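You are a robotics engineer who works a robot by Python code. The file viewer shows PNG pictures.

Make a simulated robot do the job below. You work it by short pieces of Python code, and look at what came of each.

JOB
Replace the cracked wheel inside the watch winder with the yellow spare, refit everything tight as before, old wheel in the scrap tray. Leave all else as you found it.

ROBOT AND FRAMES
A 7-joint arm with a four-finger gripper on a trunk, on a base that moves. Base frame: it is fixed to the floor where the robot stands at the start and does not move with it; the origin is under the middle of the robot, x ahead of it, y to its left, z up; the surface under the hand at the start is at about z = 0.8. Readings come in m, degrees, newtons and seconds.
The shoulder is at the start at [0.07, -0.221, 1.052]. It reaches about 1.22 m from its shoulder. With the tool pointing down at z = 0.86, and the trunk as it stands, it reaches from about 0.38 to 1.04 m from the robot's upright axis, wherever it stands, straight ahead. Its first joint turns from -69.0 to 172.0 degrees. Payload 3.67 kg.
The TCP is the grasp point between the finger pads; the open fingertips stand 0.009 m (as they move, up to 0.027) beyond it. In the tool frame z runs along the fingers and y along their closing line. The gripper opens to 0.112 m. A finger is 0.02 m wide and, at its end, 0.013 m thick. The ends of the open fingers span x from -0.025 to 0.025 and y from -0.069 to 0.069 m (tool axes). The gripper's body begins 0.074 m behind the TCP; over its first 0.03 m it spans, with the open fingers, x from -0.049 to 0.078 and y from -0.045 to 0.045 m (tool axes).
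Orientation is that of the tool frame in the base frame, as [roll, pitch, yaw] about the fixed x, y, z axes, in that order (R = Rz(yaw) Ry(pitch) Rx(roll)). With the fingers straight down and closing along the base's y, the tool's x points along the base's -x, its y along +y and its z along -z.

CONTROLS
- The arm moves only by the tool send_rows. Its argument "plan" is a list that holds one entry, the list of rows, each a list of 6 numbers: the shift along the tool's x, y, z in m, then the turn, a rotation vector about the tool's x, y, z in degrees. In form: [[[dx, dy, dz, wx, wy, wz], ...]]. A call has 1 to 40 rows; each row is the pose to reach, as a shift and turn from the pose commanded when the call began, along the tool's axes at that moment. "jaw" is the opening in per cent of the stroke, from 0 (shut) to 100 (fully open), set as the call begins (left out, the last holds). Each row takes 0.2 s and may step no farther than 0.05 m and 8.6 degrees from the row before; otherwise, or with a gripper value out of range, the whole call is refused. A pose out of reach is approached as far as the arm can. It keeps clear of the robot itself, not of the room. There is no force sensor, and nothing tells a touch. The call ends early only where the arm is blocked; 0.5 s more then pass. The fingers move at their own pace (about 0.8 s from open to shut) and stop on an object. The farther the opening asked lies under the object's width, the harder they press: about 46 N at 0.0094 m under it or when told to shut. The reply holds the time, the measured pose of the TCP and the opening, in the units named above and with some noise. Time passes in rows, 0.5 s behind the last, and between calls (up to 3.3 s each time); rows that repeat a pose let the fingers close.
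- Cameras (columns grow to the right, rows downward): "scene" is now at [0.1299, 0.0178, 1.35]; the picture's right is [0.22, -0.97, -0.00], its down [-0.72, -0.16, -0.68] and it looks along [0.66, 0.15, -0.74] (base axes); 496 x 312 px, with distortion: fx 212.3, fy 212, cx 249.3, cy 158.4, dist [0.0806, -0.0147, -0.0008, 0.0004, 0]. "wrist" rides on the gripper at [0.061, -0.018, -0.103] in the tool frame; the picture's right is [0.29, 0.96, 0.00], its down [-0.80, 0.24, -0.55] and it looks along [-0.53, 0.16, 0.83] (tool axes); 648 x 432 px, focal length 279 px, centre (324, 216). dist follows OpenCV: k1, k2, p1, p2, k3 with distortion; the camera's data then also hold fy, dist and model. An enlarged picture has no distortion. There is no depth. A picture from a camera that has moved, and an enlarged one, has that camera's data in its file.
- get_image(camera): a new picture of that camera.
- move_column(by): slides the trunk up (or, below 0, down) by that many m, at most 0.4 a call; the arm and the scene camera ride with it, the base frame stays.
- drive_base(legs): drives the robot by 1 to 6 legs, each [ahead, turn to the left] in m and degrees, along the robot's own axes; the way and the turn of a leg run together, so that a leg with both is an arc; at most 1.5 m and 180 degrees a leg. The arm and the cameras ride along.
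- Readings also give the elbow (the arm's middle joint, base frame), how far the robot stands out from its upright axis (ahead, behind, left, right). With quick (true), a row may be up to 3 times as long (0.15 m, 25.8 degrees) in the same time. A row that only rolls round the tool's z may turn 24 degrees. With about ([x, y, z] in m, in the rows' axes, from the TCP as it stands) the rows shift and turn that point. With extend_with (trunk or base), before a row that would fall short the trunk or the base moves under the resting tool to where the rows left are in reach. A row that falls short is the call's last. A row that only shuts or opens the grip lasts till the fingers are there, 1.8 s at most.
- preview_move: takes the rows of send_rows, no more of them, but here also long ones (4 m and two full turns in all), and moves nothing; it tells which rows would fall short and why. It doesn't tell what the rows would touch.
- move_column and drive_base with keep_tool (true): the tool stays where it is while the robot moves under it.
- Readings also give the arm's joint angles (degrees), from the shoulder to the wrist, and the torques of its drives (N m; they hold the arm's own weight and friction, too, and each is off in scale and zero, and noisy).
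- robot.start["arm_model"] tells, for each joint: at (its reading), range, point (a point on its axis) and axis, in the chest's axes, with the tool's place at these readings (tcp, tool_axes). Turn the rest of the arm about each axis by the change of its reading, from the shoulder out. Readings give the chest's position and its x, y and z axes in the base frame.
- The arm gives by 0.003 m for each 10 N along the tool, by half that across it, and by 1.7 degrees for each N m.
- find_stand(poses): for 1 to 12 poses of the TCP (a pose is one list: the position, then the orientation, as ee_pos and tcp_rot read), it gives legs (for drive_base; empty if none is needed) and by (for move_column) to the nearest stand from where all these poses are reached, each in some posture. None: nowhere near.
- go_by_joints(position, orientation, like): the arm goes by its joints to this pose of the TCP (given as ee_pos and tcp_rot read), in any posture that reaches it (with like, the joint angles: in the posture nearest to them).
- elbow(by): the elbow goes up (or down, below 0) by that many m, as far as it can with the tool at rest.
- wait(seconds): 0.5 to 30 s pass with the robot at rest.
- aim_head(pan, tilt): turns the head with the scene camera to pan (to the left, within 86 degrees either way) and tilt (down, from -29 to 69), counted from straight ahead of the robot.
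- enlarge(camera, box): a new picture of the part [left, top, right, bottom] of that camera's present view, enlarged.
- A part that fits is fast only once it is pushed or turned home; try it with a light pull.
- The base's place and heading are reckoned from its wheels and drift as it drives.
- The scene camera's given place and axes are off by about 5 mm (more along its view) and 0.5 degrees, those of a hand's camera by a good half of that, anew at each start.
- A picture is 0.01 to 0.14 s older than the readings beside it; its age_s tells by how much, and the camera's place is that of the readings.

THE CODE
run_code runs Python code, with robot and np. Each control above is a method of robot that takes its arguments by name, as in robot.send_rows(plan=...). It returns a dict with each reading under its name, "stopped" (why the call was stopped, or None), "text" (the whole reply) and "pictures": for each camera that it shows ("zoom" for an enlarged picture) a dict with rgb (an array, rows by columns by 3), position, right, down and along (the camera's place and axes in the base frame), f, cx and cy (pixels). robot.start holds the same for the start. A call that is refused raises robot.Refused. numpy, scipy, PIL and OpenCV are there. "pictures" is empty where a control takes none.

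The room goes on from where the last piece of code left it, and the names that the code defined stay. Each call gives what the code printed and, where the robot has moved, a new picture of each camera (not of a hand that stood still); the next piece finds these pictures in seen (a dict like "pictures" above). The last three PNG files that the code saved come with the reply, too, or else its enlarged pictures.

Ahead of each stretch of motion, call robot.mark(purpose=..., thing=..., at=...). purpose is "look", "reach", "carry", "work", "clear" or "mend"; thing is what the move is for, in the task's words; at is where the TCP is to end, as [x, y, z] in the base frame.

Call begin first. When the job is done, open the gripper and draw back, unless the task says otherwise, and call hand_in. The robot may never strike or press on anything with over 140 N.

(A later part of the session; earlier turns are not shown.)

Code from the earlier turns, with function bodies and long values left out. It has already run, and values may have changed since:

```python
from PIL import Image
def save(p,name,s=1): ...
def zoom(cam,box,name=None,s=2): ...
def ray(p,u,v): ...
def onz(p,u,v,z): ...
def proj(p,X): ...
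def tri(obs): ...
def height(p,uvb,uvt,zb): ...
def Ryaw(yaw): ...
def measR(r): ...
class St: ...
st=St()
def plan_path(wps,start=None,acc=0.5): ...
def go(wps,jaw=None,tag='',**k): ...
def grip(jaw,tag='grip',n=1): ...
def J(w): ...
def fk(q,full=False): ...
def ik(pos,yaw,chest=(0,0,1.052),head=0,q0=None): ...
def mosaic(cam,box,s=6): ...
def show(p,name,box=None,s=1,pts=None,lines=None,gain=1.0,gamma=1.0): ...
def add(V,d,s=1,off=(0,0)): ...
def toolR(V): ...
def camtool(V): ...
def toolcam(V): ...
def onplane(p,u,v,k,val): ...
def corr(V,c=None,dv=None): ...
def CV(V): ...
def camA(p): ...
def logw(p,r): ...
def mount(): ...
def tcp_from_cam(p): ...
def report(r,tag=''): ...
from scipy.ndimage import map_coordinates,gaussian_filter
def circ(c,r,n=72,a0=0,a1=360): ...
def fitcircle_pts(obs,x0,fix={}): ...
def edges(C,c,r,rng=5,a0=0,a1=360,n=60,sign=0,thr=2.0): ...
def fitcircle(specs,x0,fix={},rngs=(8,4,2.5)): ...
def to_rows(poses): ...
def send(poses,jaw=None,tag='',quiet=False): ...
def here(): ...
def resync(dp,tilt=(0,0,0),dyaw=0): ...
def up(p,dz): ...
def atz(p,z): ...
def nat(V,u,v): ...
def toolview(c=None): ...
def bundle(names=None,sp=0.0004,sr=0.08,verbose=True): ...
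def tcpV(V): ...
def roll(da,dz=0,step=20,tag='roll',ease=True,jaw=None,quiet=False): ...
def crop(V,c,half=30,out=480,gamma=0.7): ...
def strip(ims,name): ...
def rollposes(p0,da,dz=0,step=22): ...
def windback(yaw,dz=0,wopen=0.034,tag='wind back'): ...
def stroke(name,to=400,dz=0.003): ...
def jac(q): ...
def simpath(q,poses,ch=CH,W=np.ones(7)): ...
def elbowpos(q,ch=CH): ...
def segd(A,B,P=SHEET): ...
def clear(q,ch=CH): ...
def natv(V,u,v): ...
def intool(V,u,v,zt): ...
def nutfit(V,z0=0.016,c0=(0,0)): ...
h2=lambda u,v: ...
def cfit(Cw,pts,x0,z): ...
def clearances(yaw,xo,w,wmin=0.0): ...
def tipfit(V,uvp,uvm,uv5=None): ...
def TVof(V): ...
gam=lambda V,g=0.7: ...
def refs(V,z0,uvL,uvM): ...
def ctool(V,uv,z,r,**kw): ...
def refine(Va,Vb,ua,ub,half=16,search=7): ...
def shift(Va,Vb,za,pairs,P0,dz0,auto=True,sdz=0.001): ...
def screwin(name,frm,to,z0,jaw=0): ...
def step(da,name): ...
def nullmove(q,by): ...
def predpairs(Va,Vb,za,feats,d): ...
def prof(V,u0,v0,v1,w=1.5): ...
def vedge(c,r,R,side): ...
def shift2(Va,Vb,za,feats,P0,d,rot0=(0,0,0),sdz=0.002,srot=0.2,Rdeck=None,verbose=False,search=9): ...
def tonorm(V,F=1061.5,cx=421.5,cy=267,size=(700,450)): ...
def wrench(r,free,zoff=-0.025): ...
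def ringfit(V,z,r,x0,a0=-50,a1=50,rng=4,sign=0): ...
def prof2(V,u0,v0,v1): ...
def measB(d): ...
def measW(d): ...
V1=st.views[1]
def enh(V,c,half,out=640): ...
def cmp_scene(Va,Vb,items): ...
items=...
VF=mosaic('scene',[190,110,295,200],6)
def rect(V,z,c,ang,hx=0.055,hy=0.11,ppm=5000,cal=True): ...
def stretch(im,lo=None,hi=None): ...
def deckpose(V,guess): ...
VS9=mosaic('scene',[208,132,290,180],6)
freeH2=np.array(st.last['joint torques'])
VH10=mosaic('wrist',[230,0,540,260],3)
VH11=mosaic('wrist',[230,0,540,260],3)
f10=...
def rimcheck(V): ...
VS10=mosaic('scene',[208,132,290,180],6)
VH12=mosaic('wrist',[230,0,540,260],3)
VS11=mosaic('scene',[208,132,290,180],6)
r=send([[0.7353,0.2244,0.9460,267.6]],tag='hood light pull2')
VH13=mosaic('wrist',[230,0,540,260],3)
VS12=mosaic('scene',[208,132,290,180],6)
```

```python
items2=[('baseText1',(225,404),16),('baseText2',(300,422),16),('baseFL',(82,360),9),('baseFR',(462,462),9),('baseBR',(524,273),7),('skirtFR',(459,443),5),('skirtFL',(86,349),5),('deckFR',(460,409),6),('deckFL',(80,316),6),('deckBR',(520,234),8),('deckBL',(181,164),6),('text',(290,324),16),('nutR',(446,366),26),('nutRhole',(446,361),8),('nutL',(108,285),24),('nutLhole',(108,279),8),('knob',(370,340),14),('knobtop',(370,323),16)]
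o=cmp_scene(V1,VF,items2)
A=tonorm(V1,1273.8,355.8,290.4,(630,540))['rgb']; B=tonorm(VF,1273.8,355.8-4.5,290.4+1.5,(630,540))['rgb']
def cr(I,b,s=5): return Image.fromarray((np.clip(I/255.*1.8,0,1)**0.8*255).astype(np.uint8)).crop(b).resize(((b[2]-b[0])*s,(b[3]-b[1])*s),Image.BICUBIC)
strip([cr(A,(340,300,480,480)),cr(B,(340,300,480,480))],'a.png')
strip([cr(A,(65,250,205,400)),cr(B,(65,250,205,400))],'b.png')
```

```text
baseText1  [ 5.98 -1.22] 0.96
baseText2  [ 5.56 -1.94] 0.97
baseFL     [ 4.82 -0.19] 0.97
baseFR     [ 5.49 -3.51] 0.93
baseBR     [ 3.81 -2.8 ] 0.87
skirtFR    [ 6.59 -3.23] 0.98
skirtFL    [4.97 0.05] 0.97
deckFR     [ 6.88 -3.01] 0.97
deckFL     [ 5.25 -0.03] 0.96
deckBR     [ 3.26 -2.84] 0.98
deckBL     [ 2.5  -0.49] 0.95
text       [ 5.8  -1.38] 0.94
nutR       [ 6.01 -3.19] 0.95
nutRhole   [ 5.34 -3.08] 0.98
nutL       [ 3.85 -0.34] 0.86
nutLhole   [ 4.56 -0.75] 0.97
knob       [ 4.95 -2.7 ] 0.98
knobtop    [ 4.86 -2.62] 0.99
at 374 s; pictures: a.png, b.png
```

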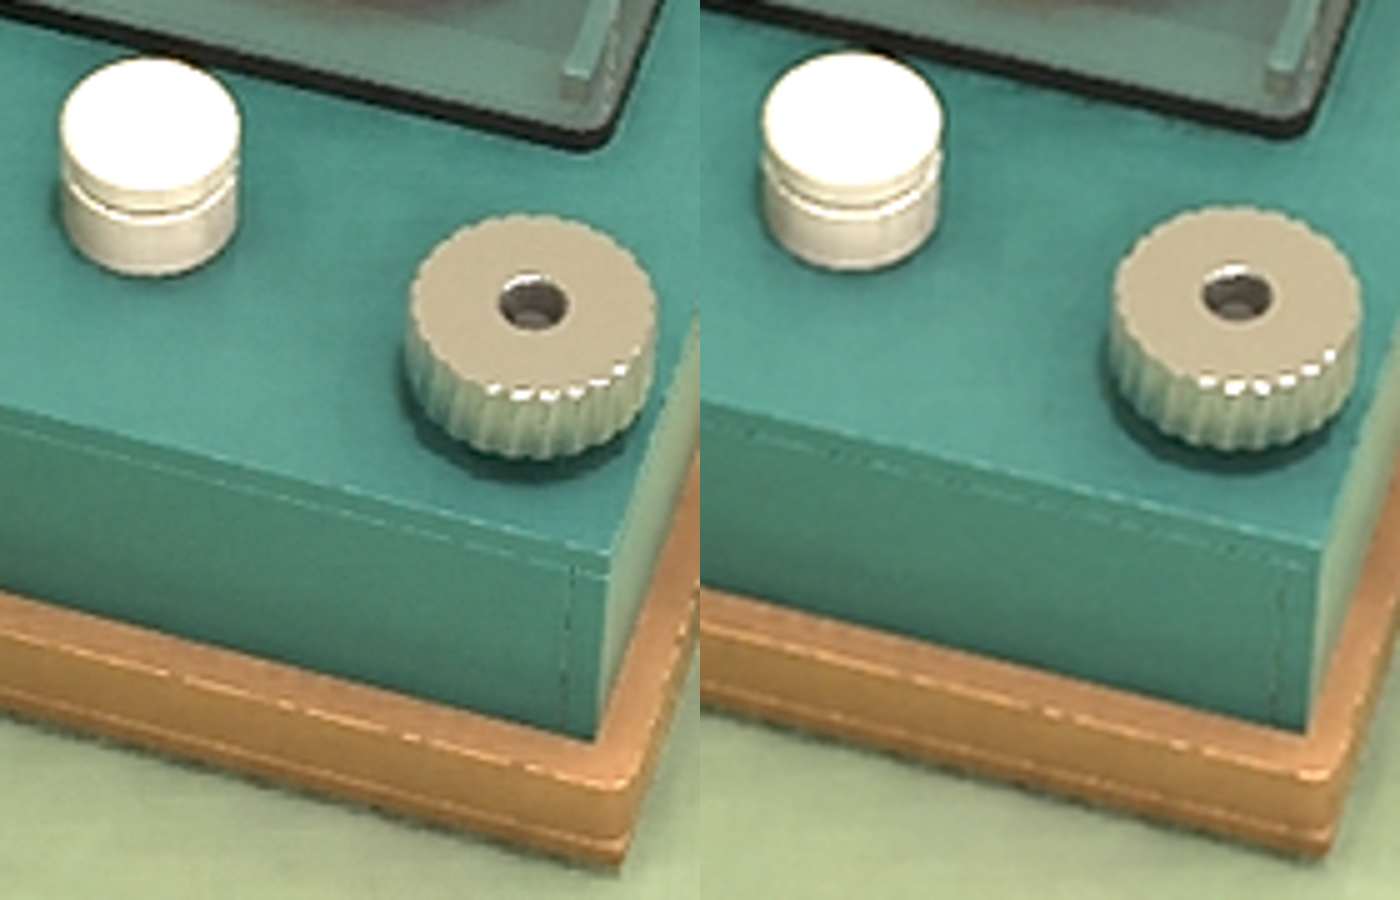

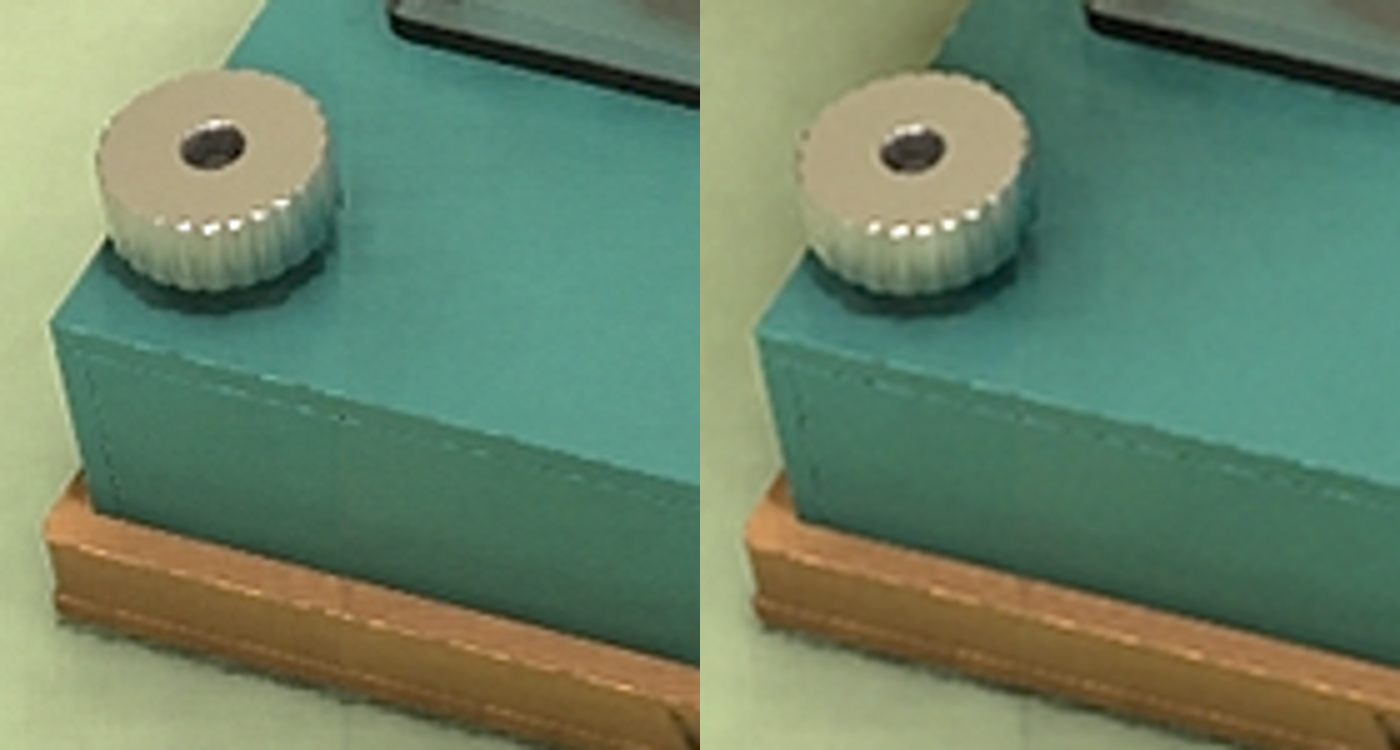

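```python
Vs_=[st.views[k] for k in (75,76,78,88,89,90)]
strip([crop(v,(322,172),36,480,0.75) for v in Vs_[:3]],'a.png'); strip([crop(v,(322,172),36,480,0.75) for v in Vs_[3:]],'b.png')
show(st.views[88],'c.png',gamma=0.8)
for k in (73,75,76,78,85,87,88,89,90,91): print(k,st.views[k]['cmd'],st.views[k]['ee'],st.views[k]['w'])
```

```text
73 [ 0.7047  0.1897  0.872  74.    ] [0.7037 0.1902 0.8722] 0.0175
75 [ 0.7062  0.1893  0.8588 74.    ] [0.7071 0.1902 0.859 ] 0.0175
76 [ 0.7062  0.1893  0.8588 74.    ] [0.7072 0.1901 0.859 ] 0.0119
78 [ 0.7062  0.1893  0.8798 74.    ] [0.7083 0.1891 0.8792] 0.0119
85 [ 0.7062  0.1893  0.8798 74.    ] [0.7072 0.1887 0.8804] 0.0129
87 [ 0.7057  0.1902  0.87   74.    ] [0.7056 0.1911 0.8682] 0.0129
88 [ 0.7057  0.1902  0.8562 74.    ] [0.707  0.1905 0.8598] 0.0129
89 [ 0.7057  0.1902  0.8612 74.    ] [0.7075 0.191  0.8609] 0.0129
90 [ 0.7057  0.1902  0.8578 74.    ] [0.7062 0.1898 0.8571] 0.0174
91 [ 0.7057  0.1902  0.895  74.    ] [0.7054 0.1909 0.8946] 0.0174
at 374 s; pictures: a.png, b.png, c.png
```

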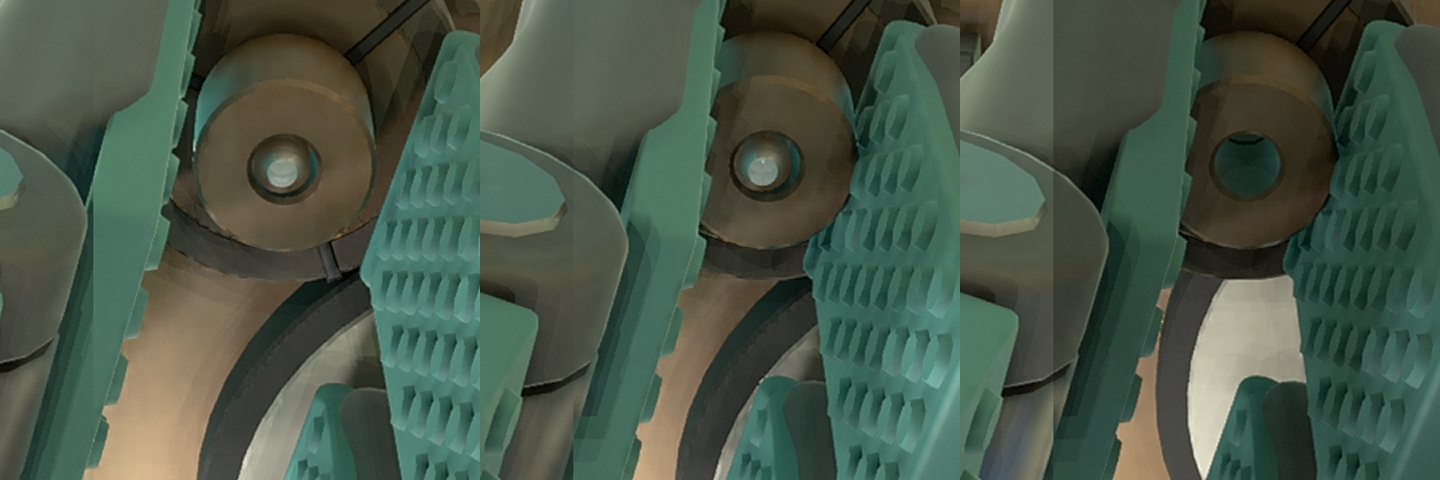

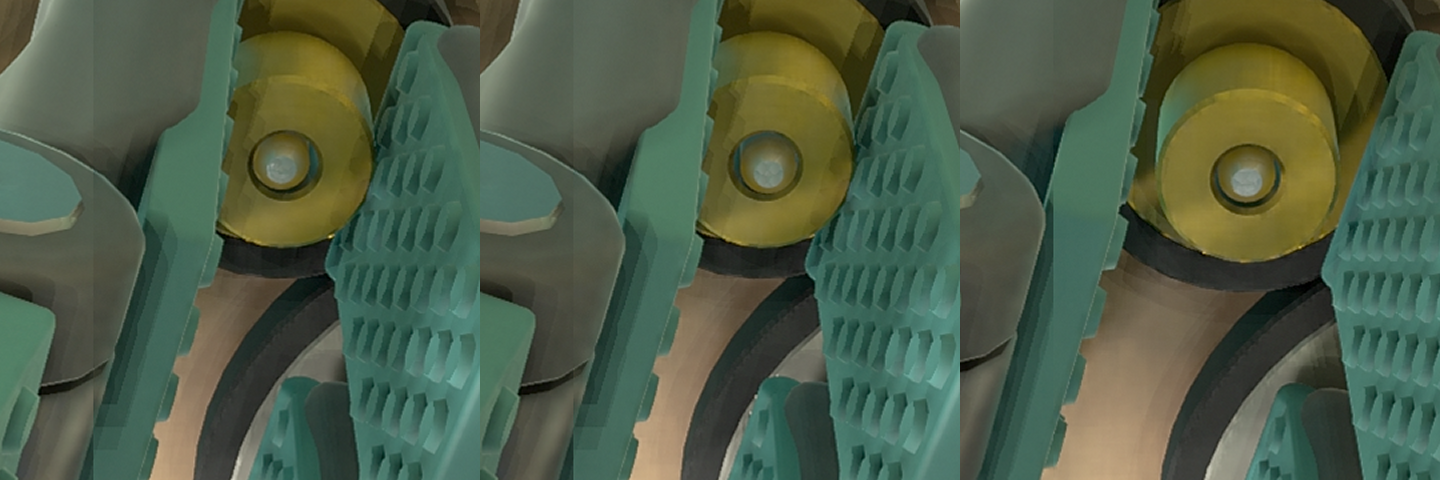

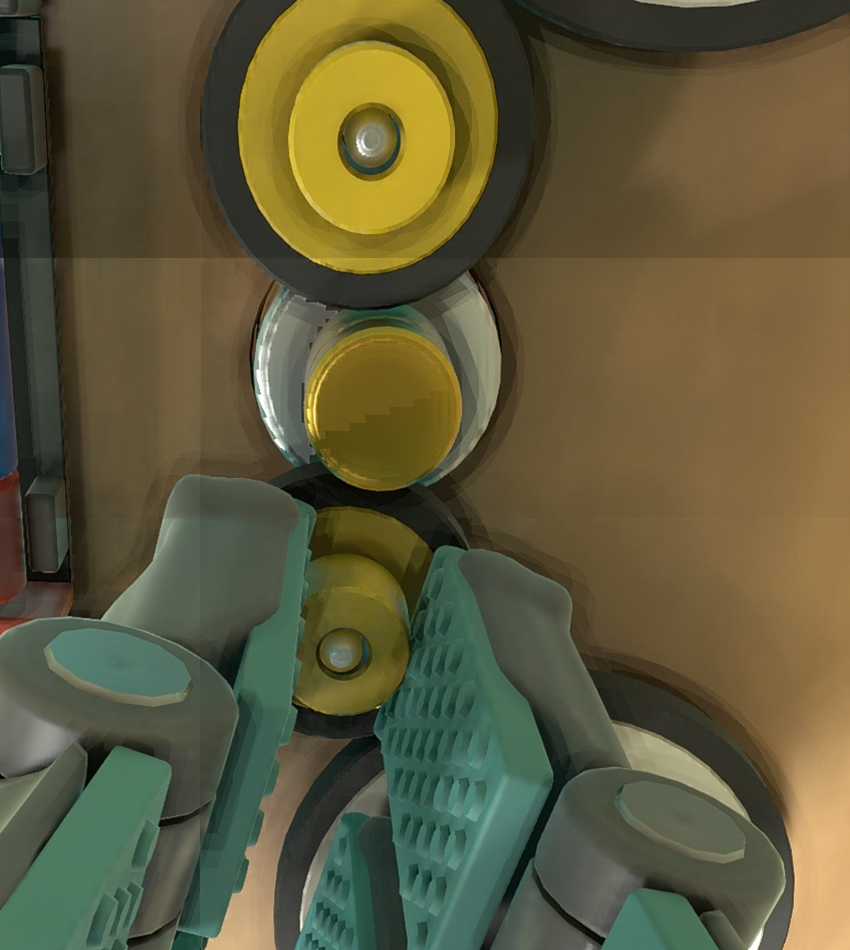

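```python
robot.mark(purpose='clear',thing='hood',at=[0.70,0.26,1.10])
send([[0.7352,0.2245,0.9434,267.6]],tag='hood neutral',quiet=True)
grip(J(0.04),'hood release3')
go([(0.7352,0.2245,1.0,267.6,0.14,0.03),(0.70,0.26,1.10,267.6,0.2)],jaw=100,tag='draw back2')
VG=mosaic('scene',[190,110,295,200],6); show(VG,'a.png',s=2)
print(rimcheck(VG)); o=cmp_scene(VF,VG,items+[('hoodhandle',(316,148),40),('peg',(262,92),18)])
show(st.views[82],'b.png',gamma=0.8)
im=Image.fromarray(np.asarray(robot.get_image(camera='scene')['pictures']['scene']['rgb']).astype(np.uint8)); im.resize((1240,780),Image.LANCZOS).save('c.png')
```

```text
hood release3 t=375.1 cmd=[0.7352 0.2245 0.9434] yaw=267.6 err=[1.  1.6 0.2] [ 0.2 -0.1 -0.2] camerr=[ 1.  -1.  -0.8] [ 0.22 -0.09 -0.22] w=0.0397 stop=None
   q=[131.3, 25.7, 50.8, 108.6, -57.8, -64.4, -3.5] tau=[51.66, -8.19, 15.83, -14.07, 0.02, 0.1, -0.06]
draw back2 t=377.0 cmd=[0.7  0.26 1.1 ] yaw=267.6 err=[-0.2 -1.2 -1.6] [ 0.2 -0.1 -0.1] camerr=[ 0.6 -1.5 -0.9] [ 0.2  -0.02 -0.08] w=0.1118 stop=None
   q=[139.3, 23.1, 58.0, 102.5, -47.2, -75.8, -5.2] tau=[48.14, -4.54, 15.21, -16.81, 0.09, 0.3, 0.06]
[np.float64(26.49), np.float64(26.01), np.float64(25.88)]
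text       [-0.19  1.31] 0.96
ribF_R     [-6.23  0.12] 1.0
ribF_L     [-1.    1.02] 0.99
nutR       [-0.12  1.38] 0.98
nutL       [-0.04  1.34] 0.98
knob       [-0.25  1.33] 0.99
handle     [-0.2   1.36] 0.98
deckBR     [-0.17  1.14] 0.97
rimFL      [-0.29  1.42] 0.96
rimFR      [-0.62  1.28] 0.97
rimBR      [-0.34  1.34] 0.97
watchW     [-0.01  1.36] 0.97
watchB     [-0.09  1.43] 0.94
cupW       [0.04 1.29] 0.98
cupB       [-1.21  1.24] 0.98
hoodhandle [-0.9   1.33] 0.99
peg        [-0.11  1.08] 1.0
at 377 s; pictures: scene, wrist, a.png, b.png, c.png
```

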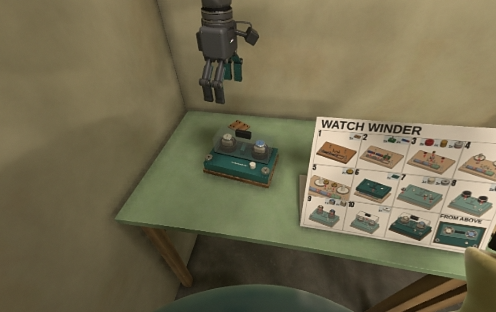

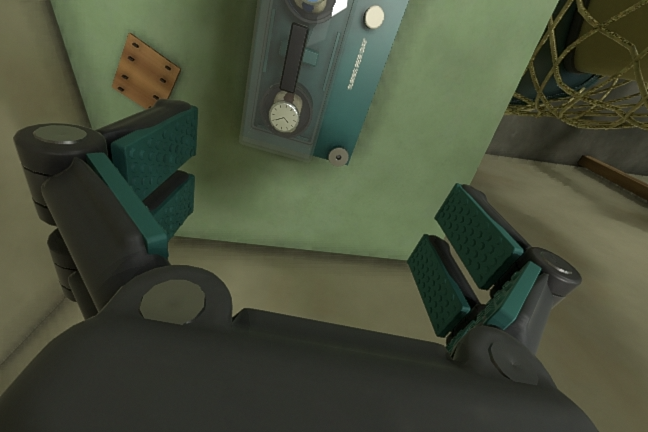

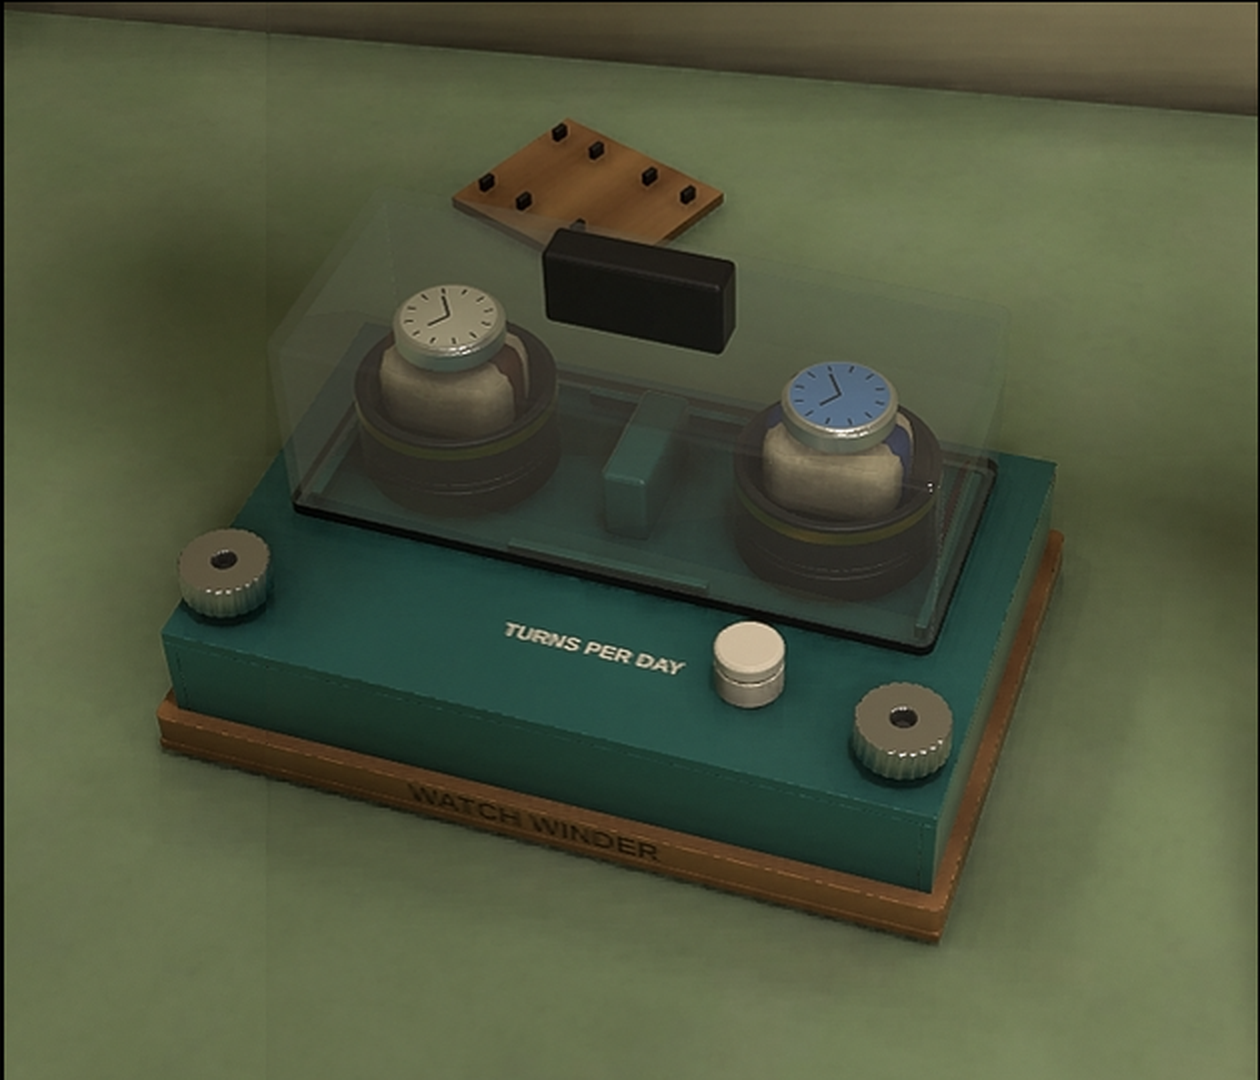

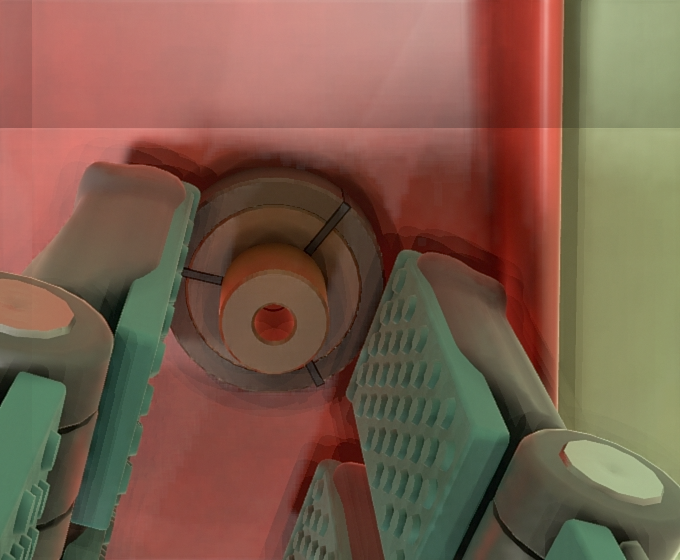

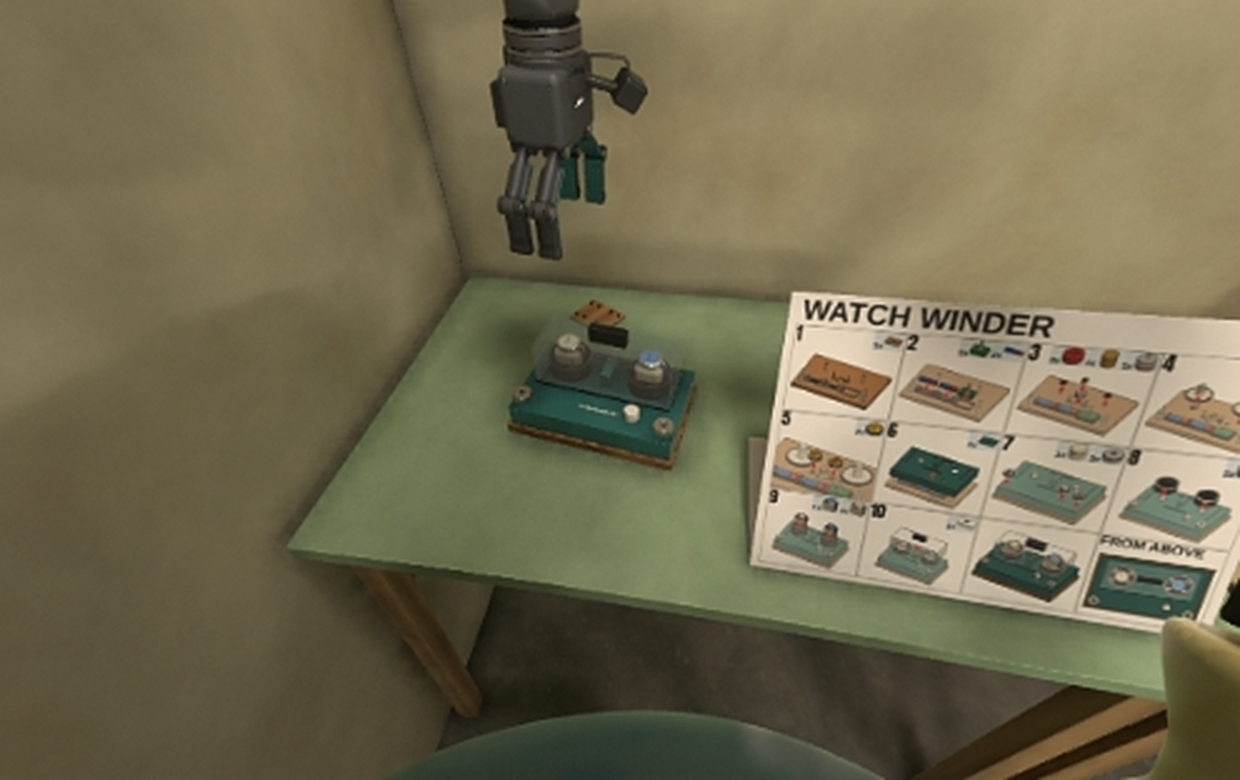

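Request:
hand_in()

```text
Handed in.
```

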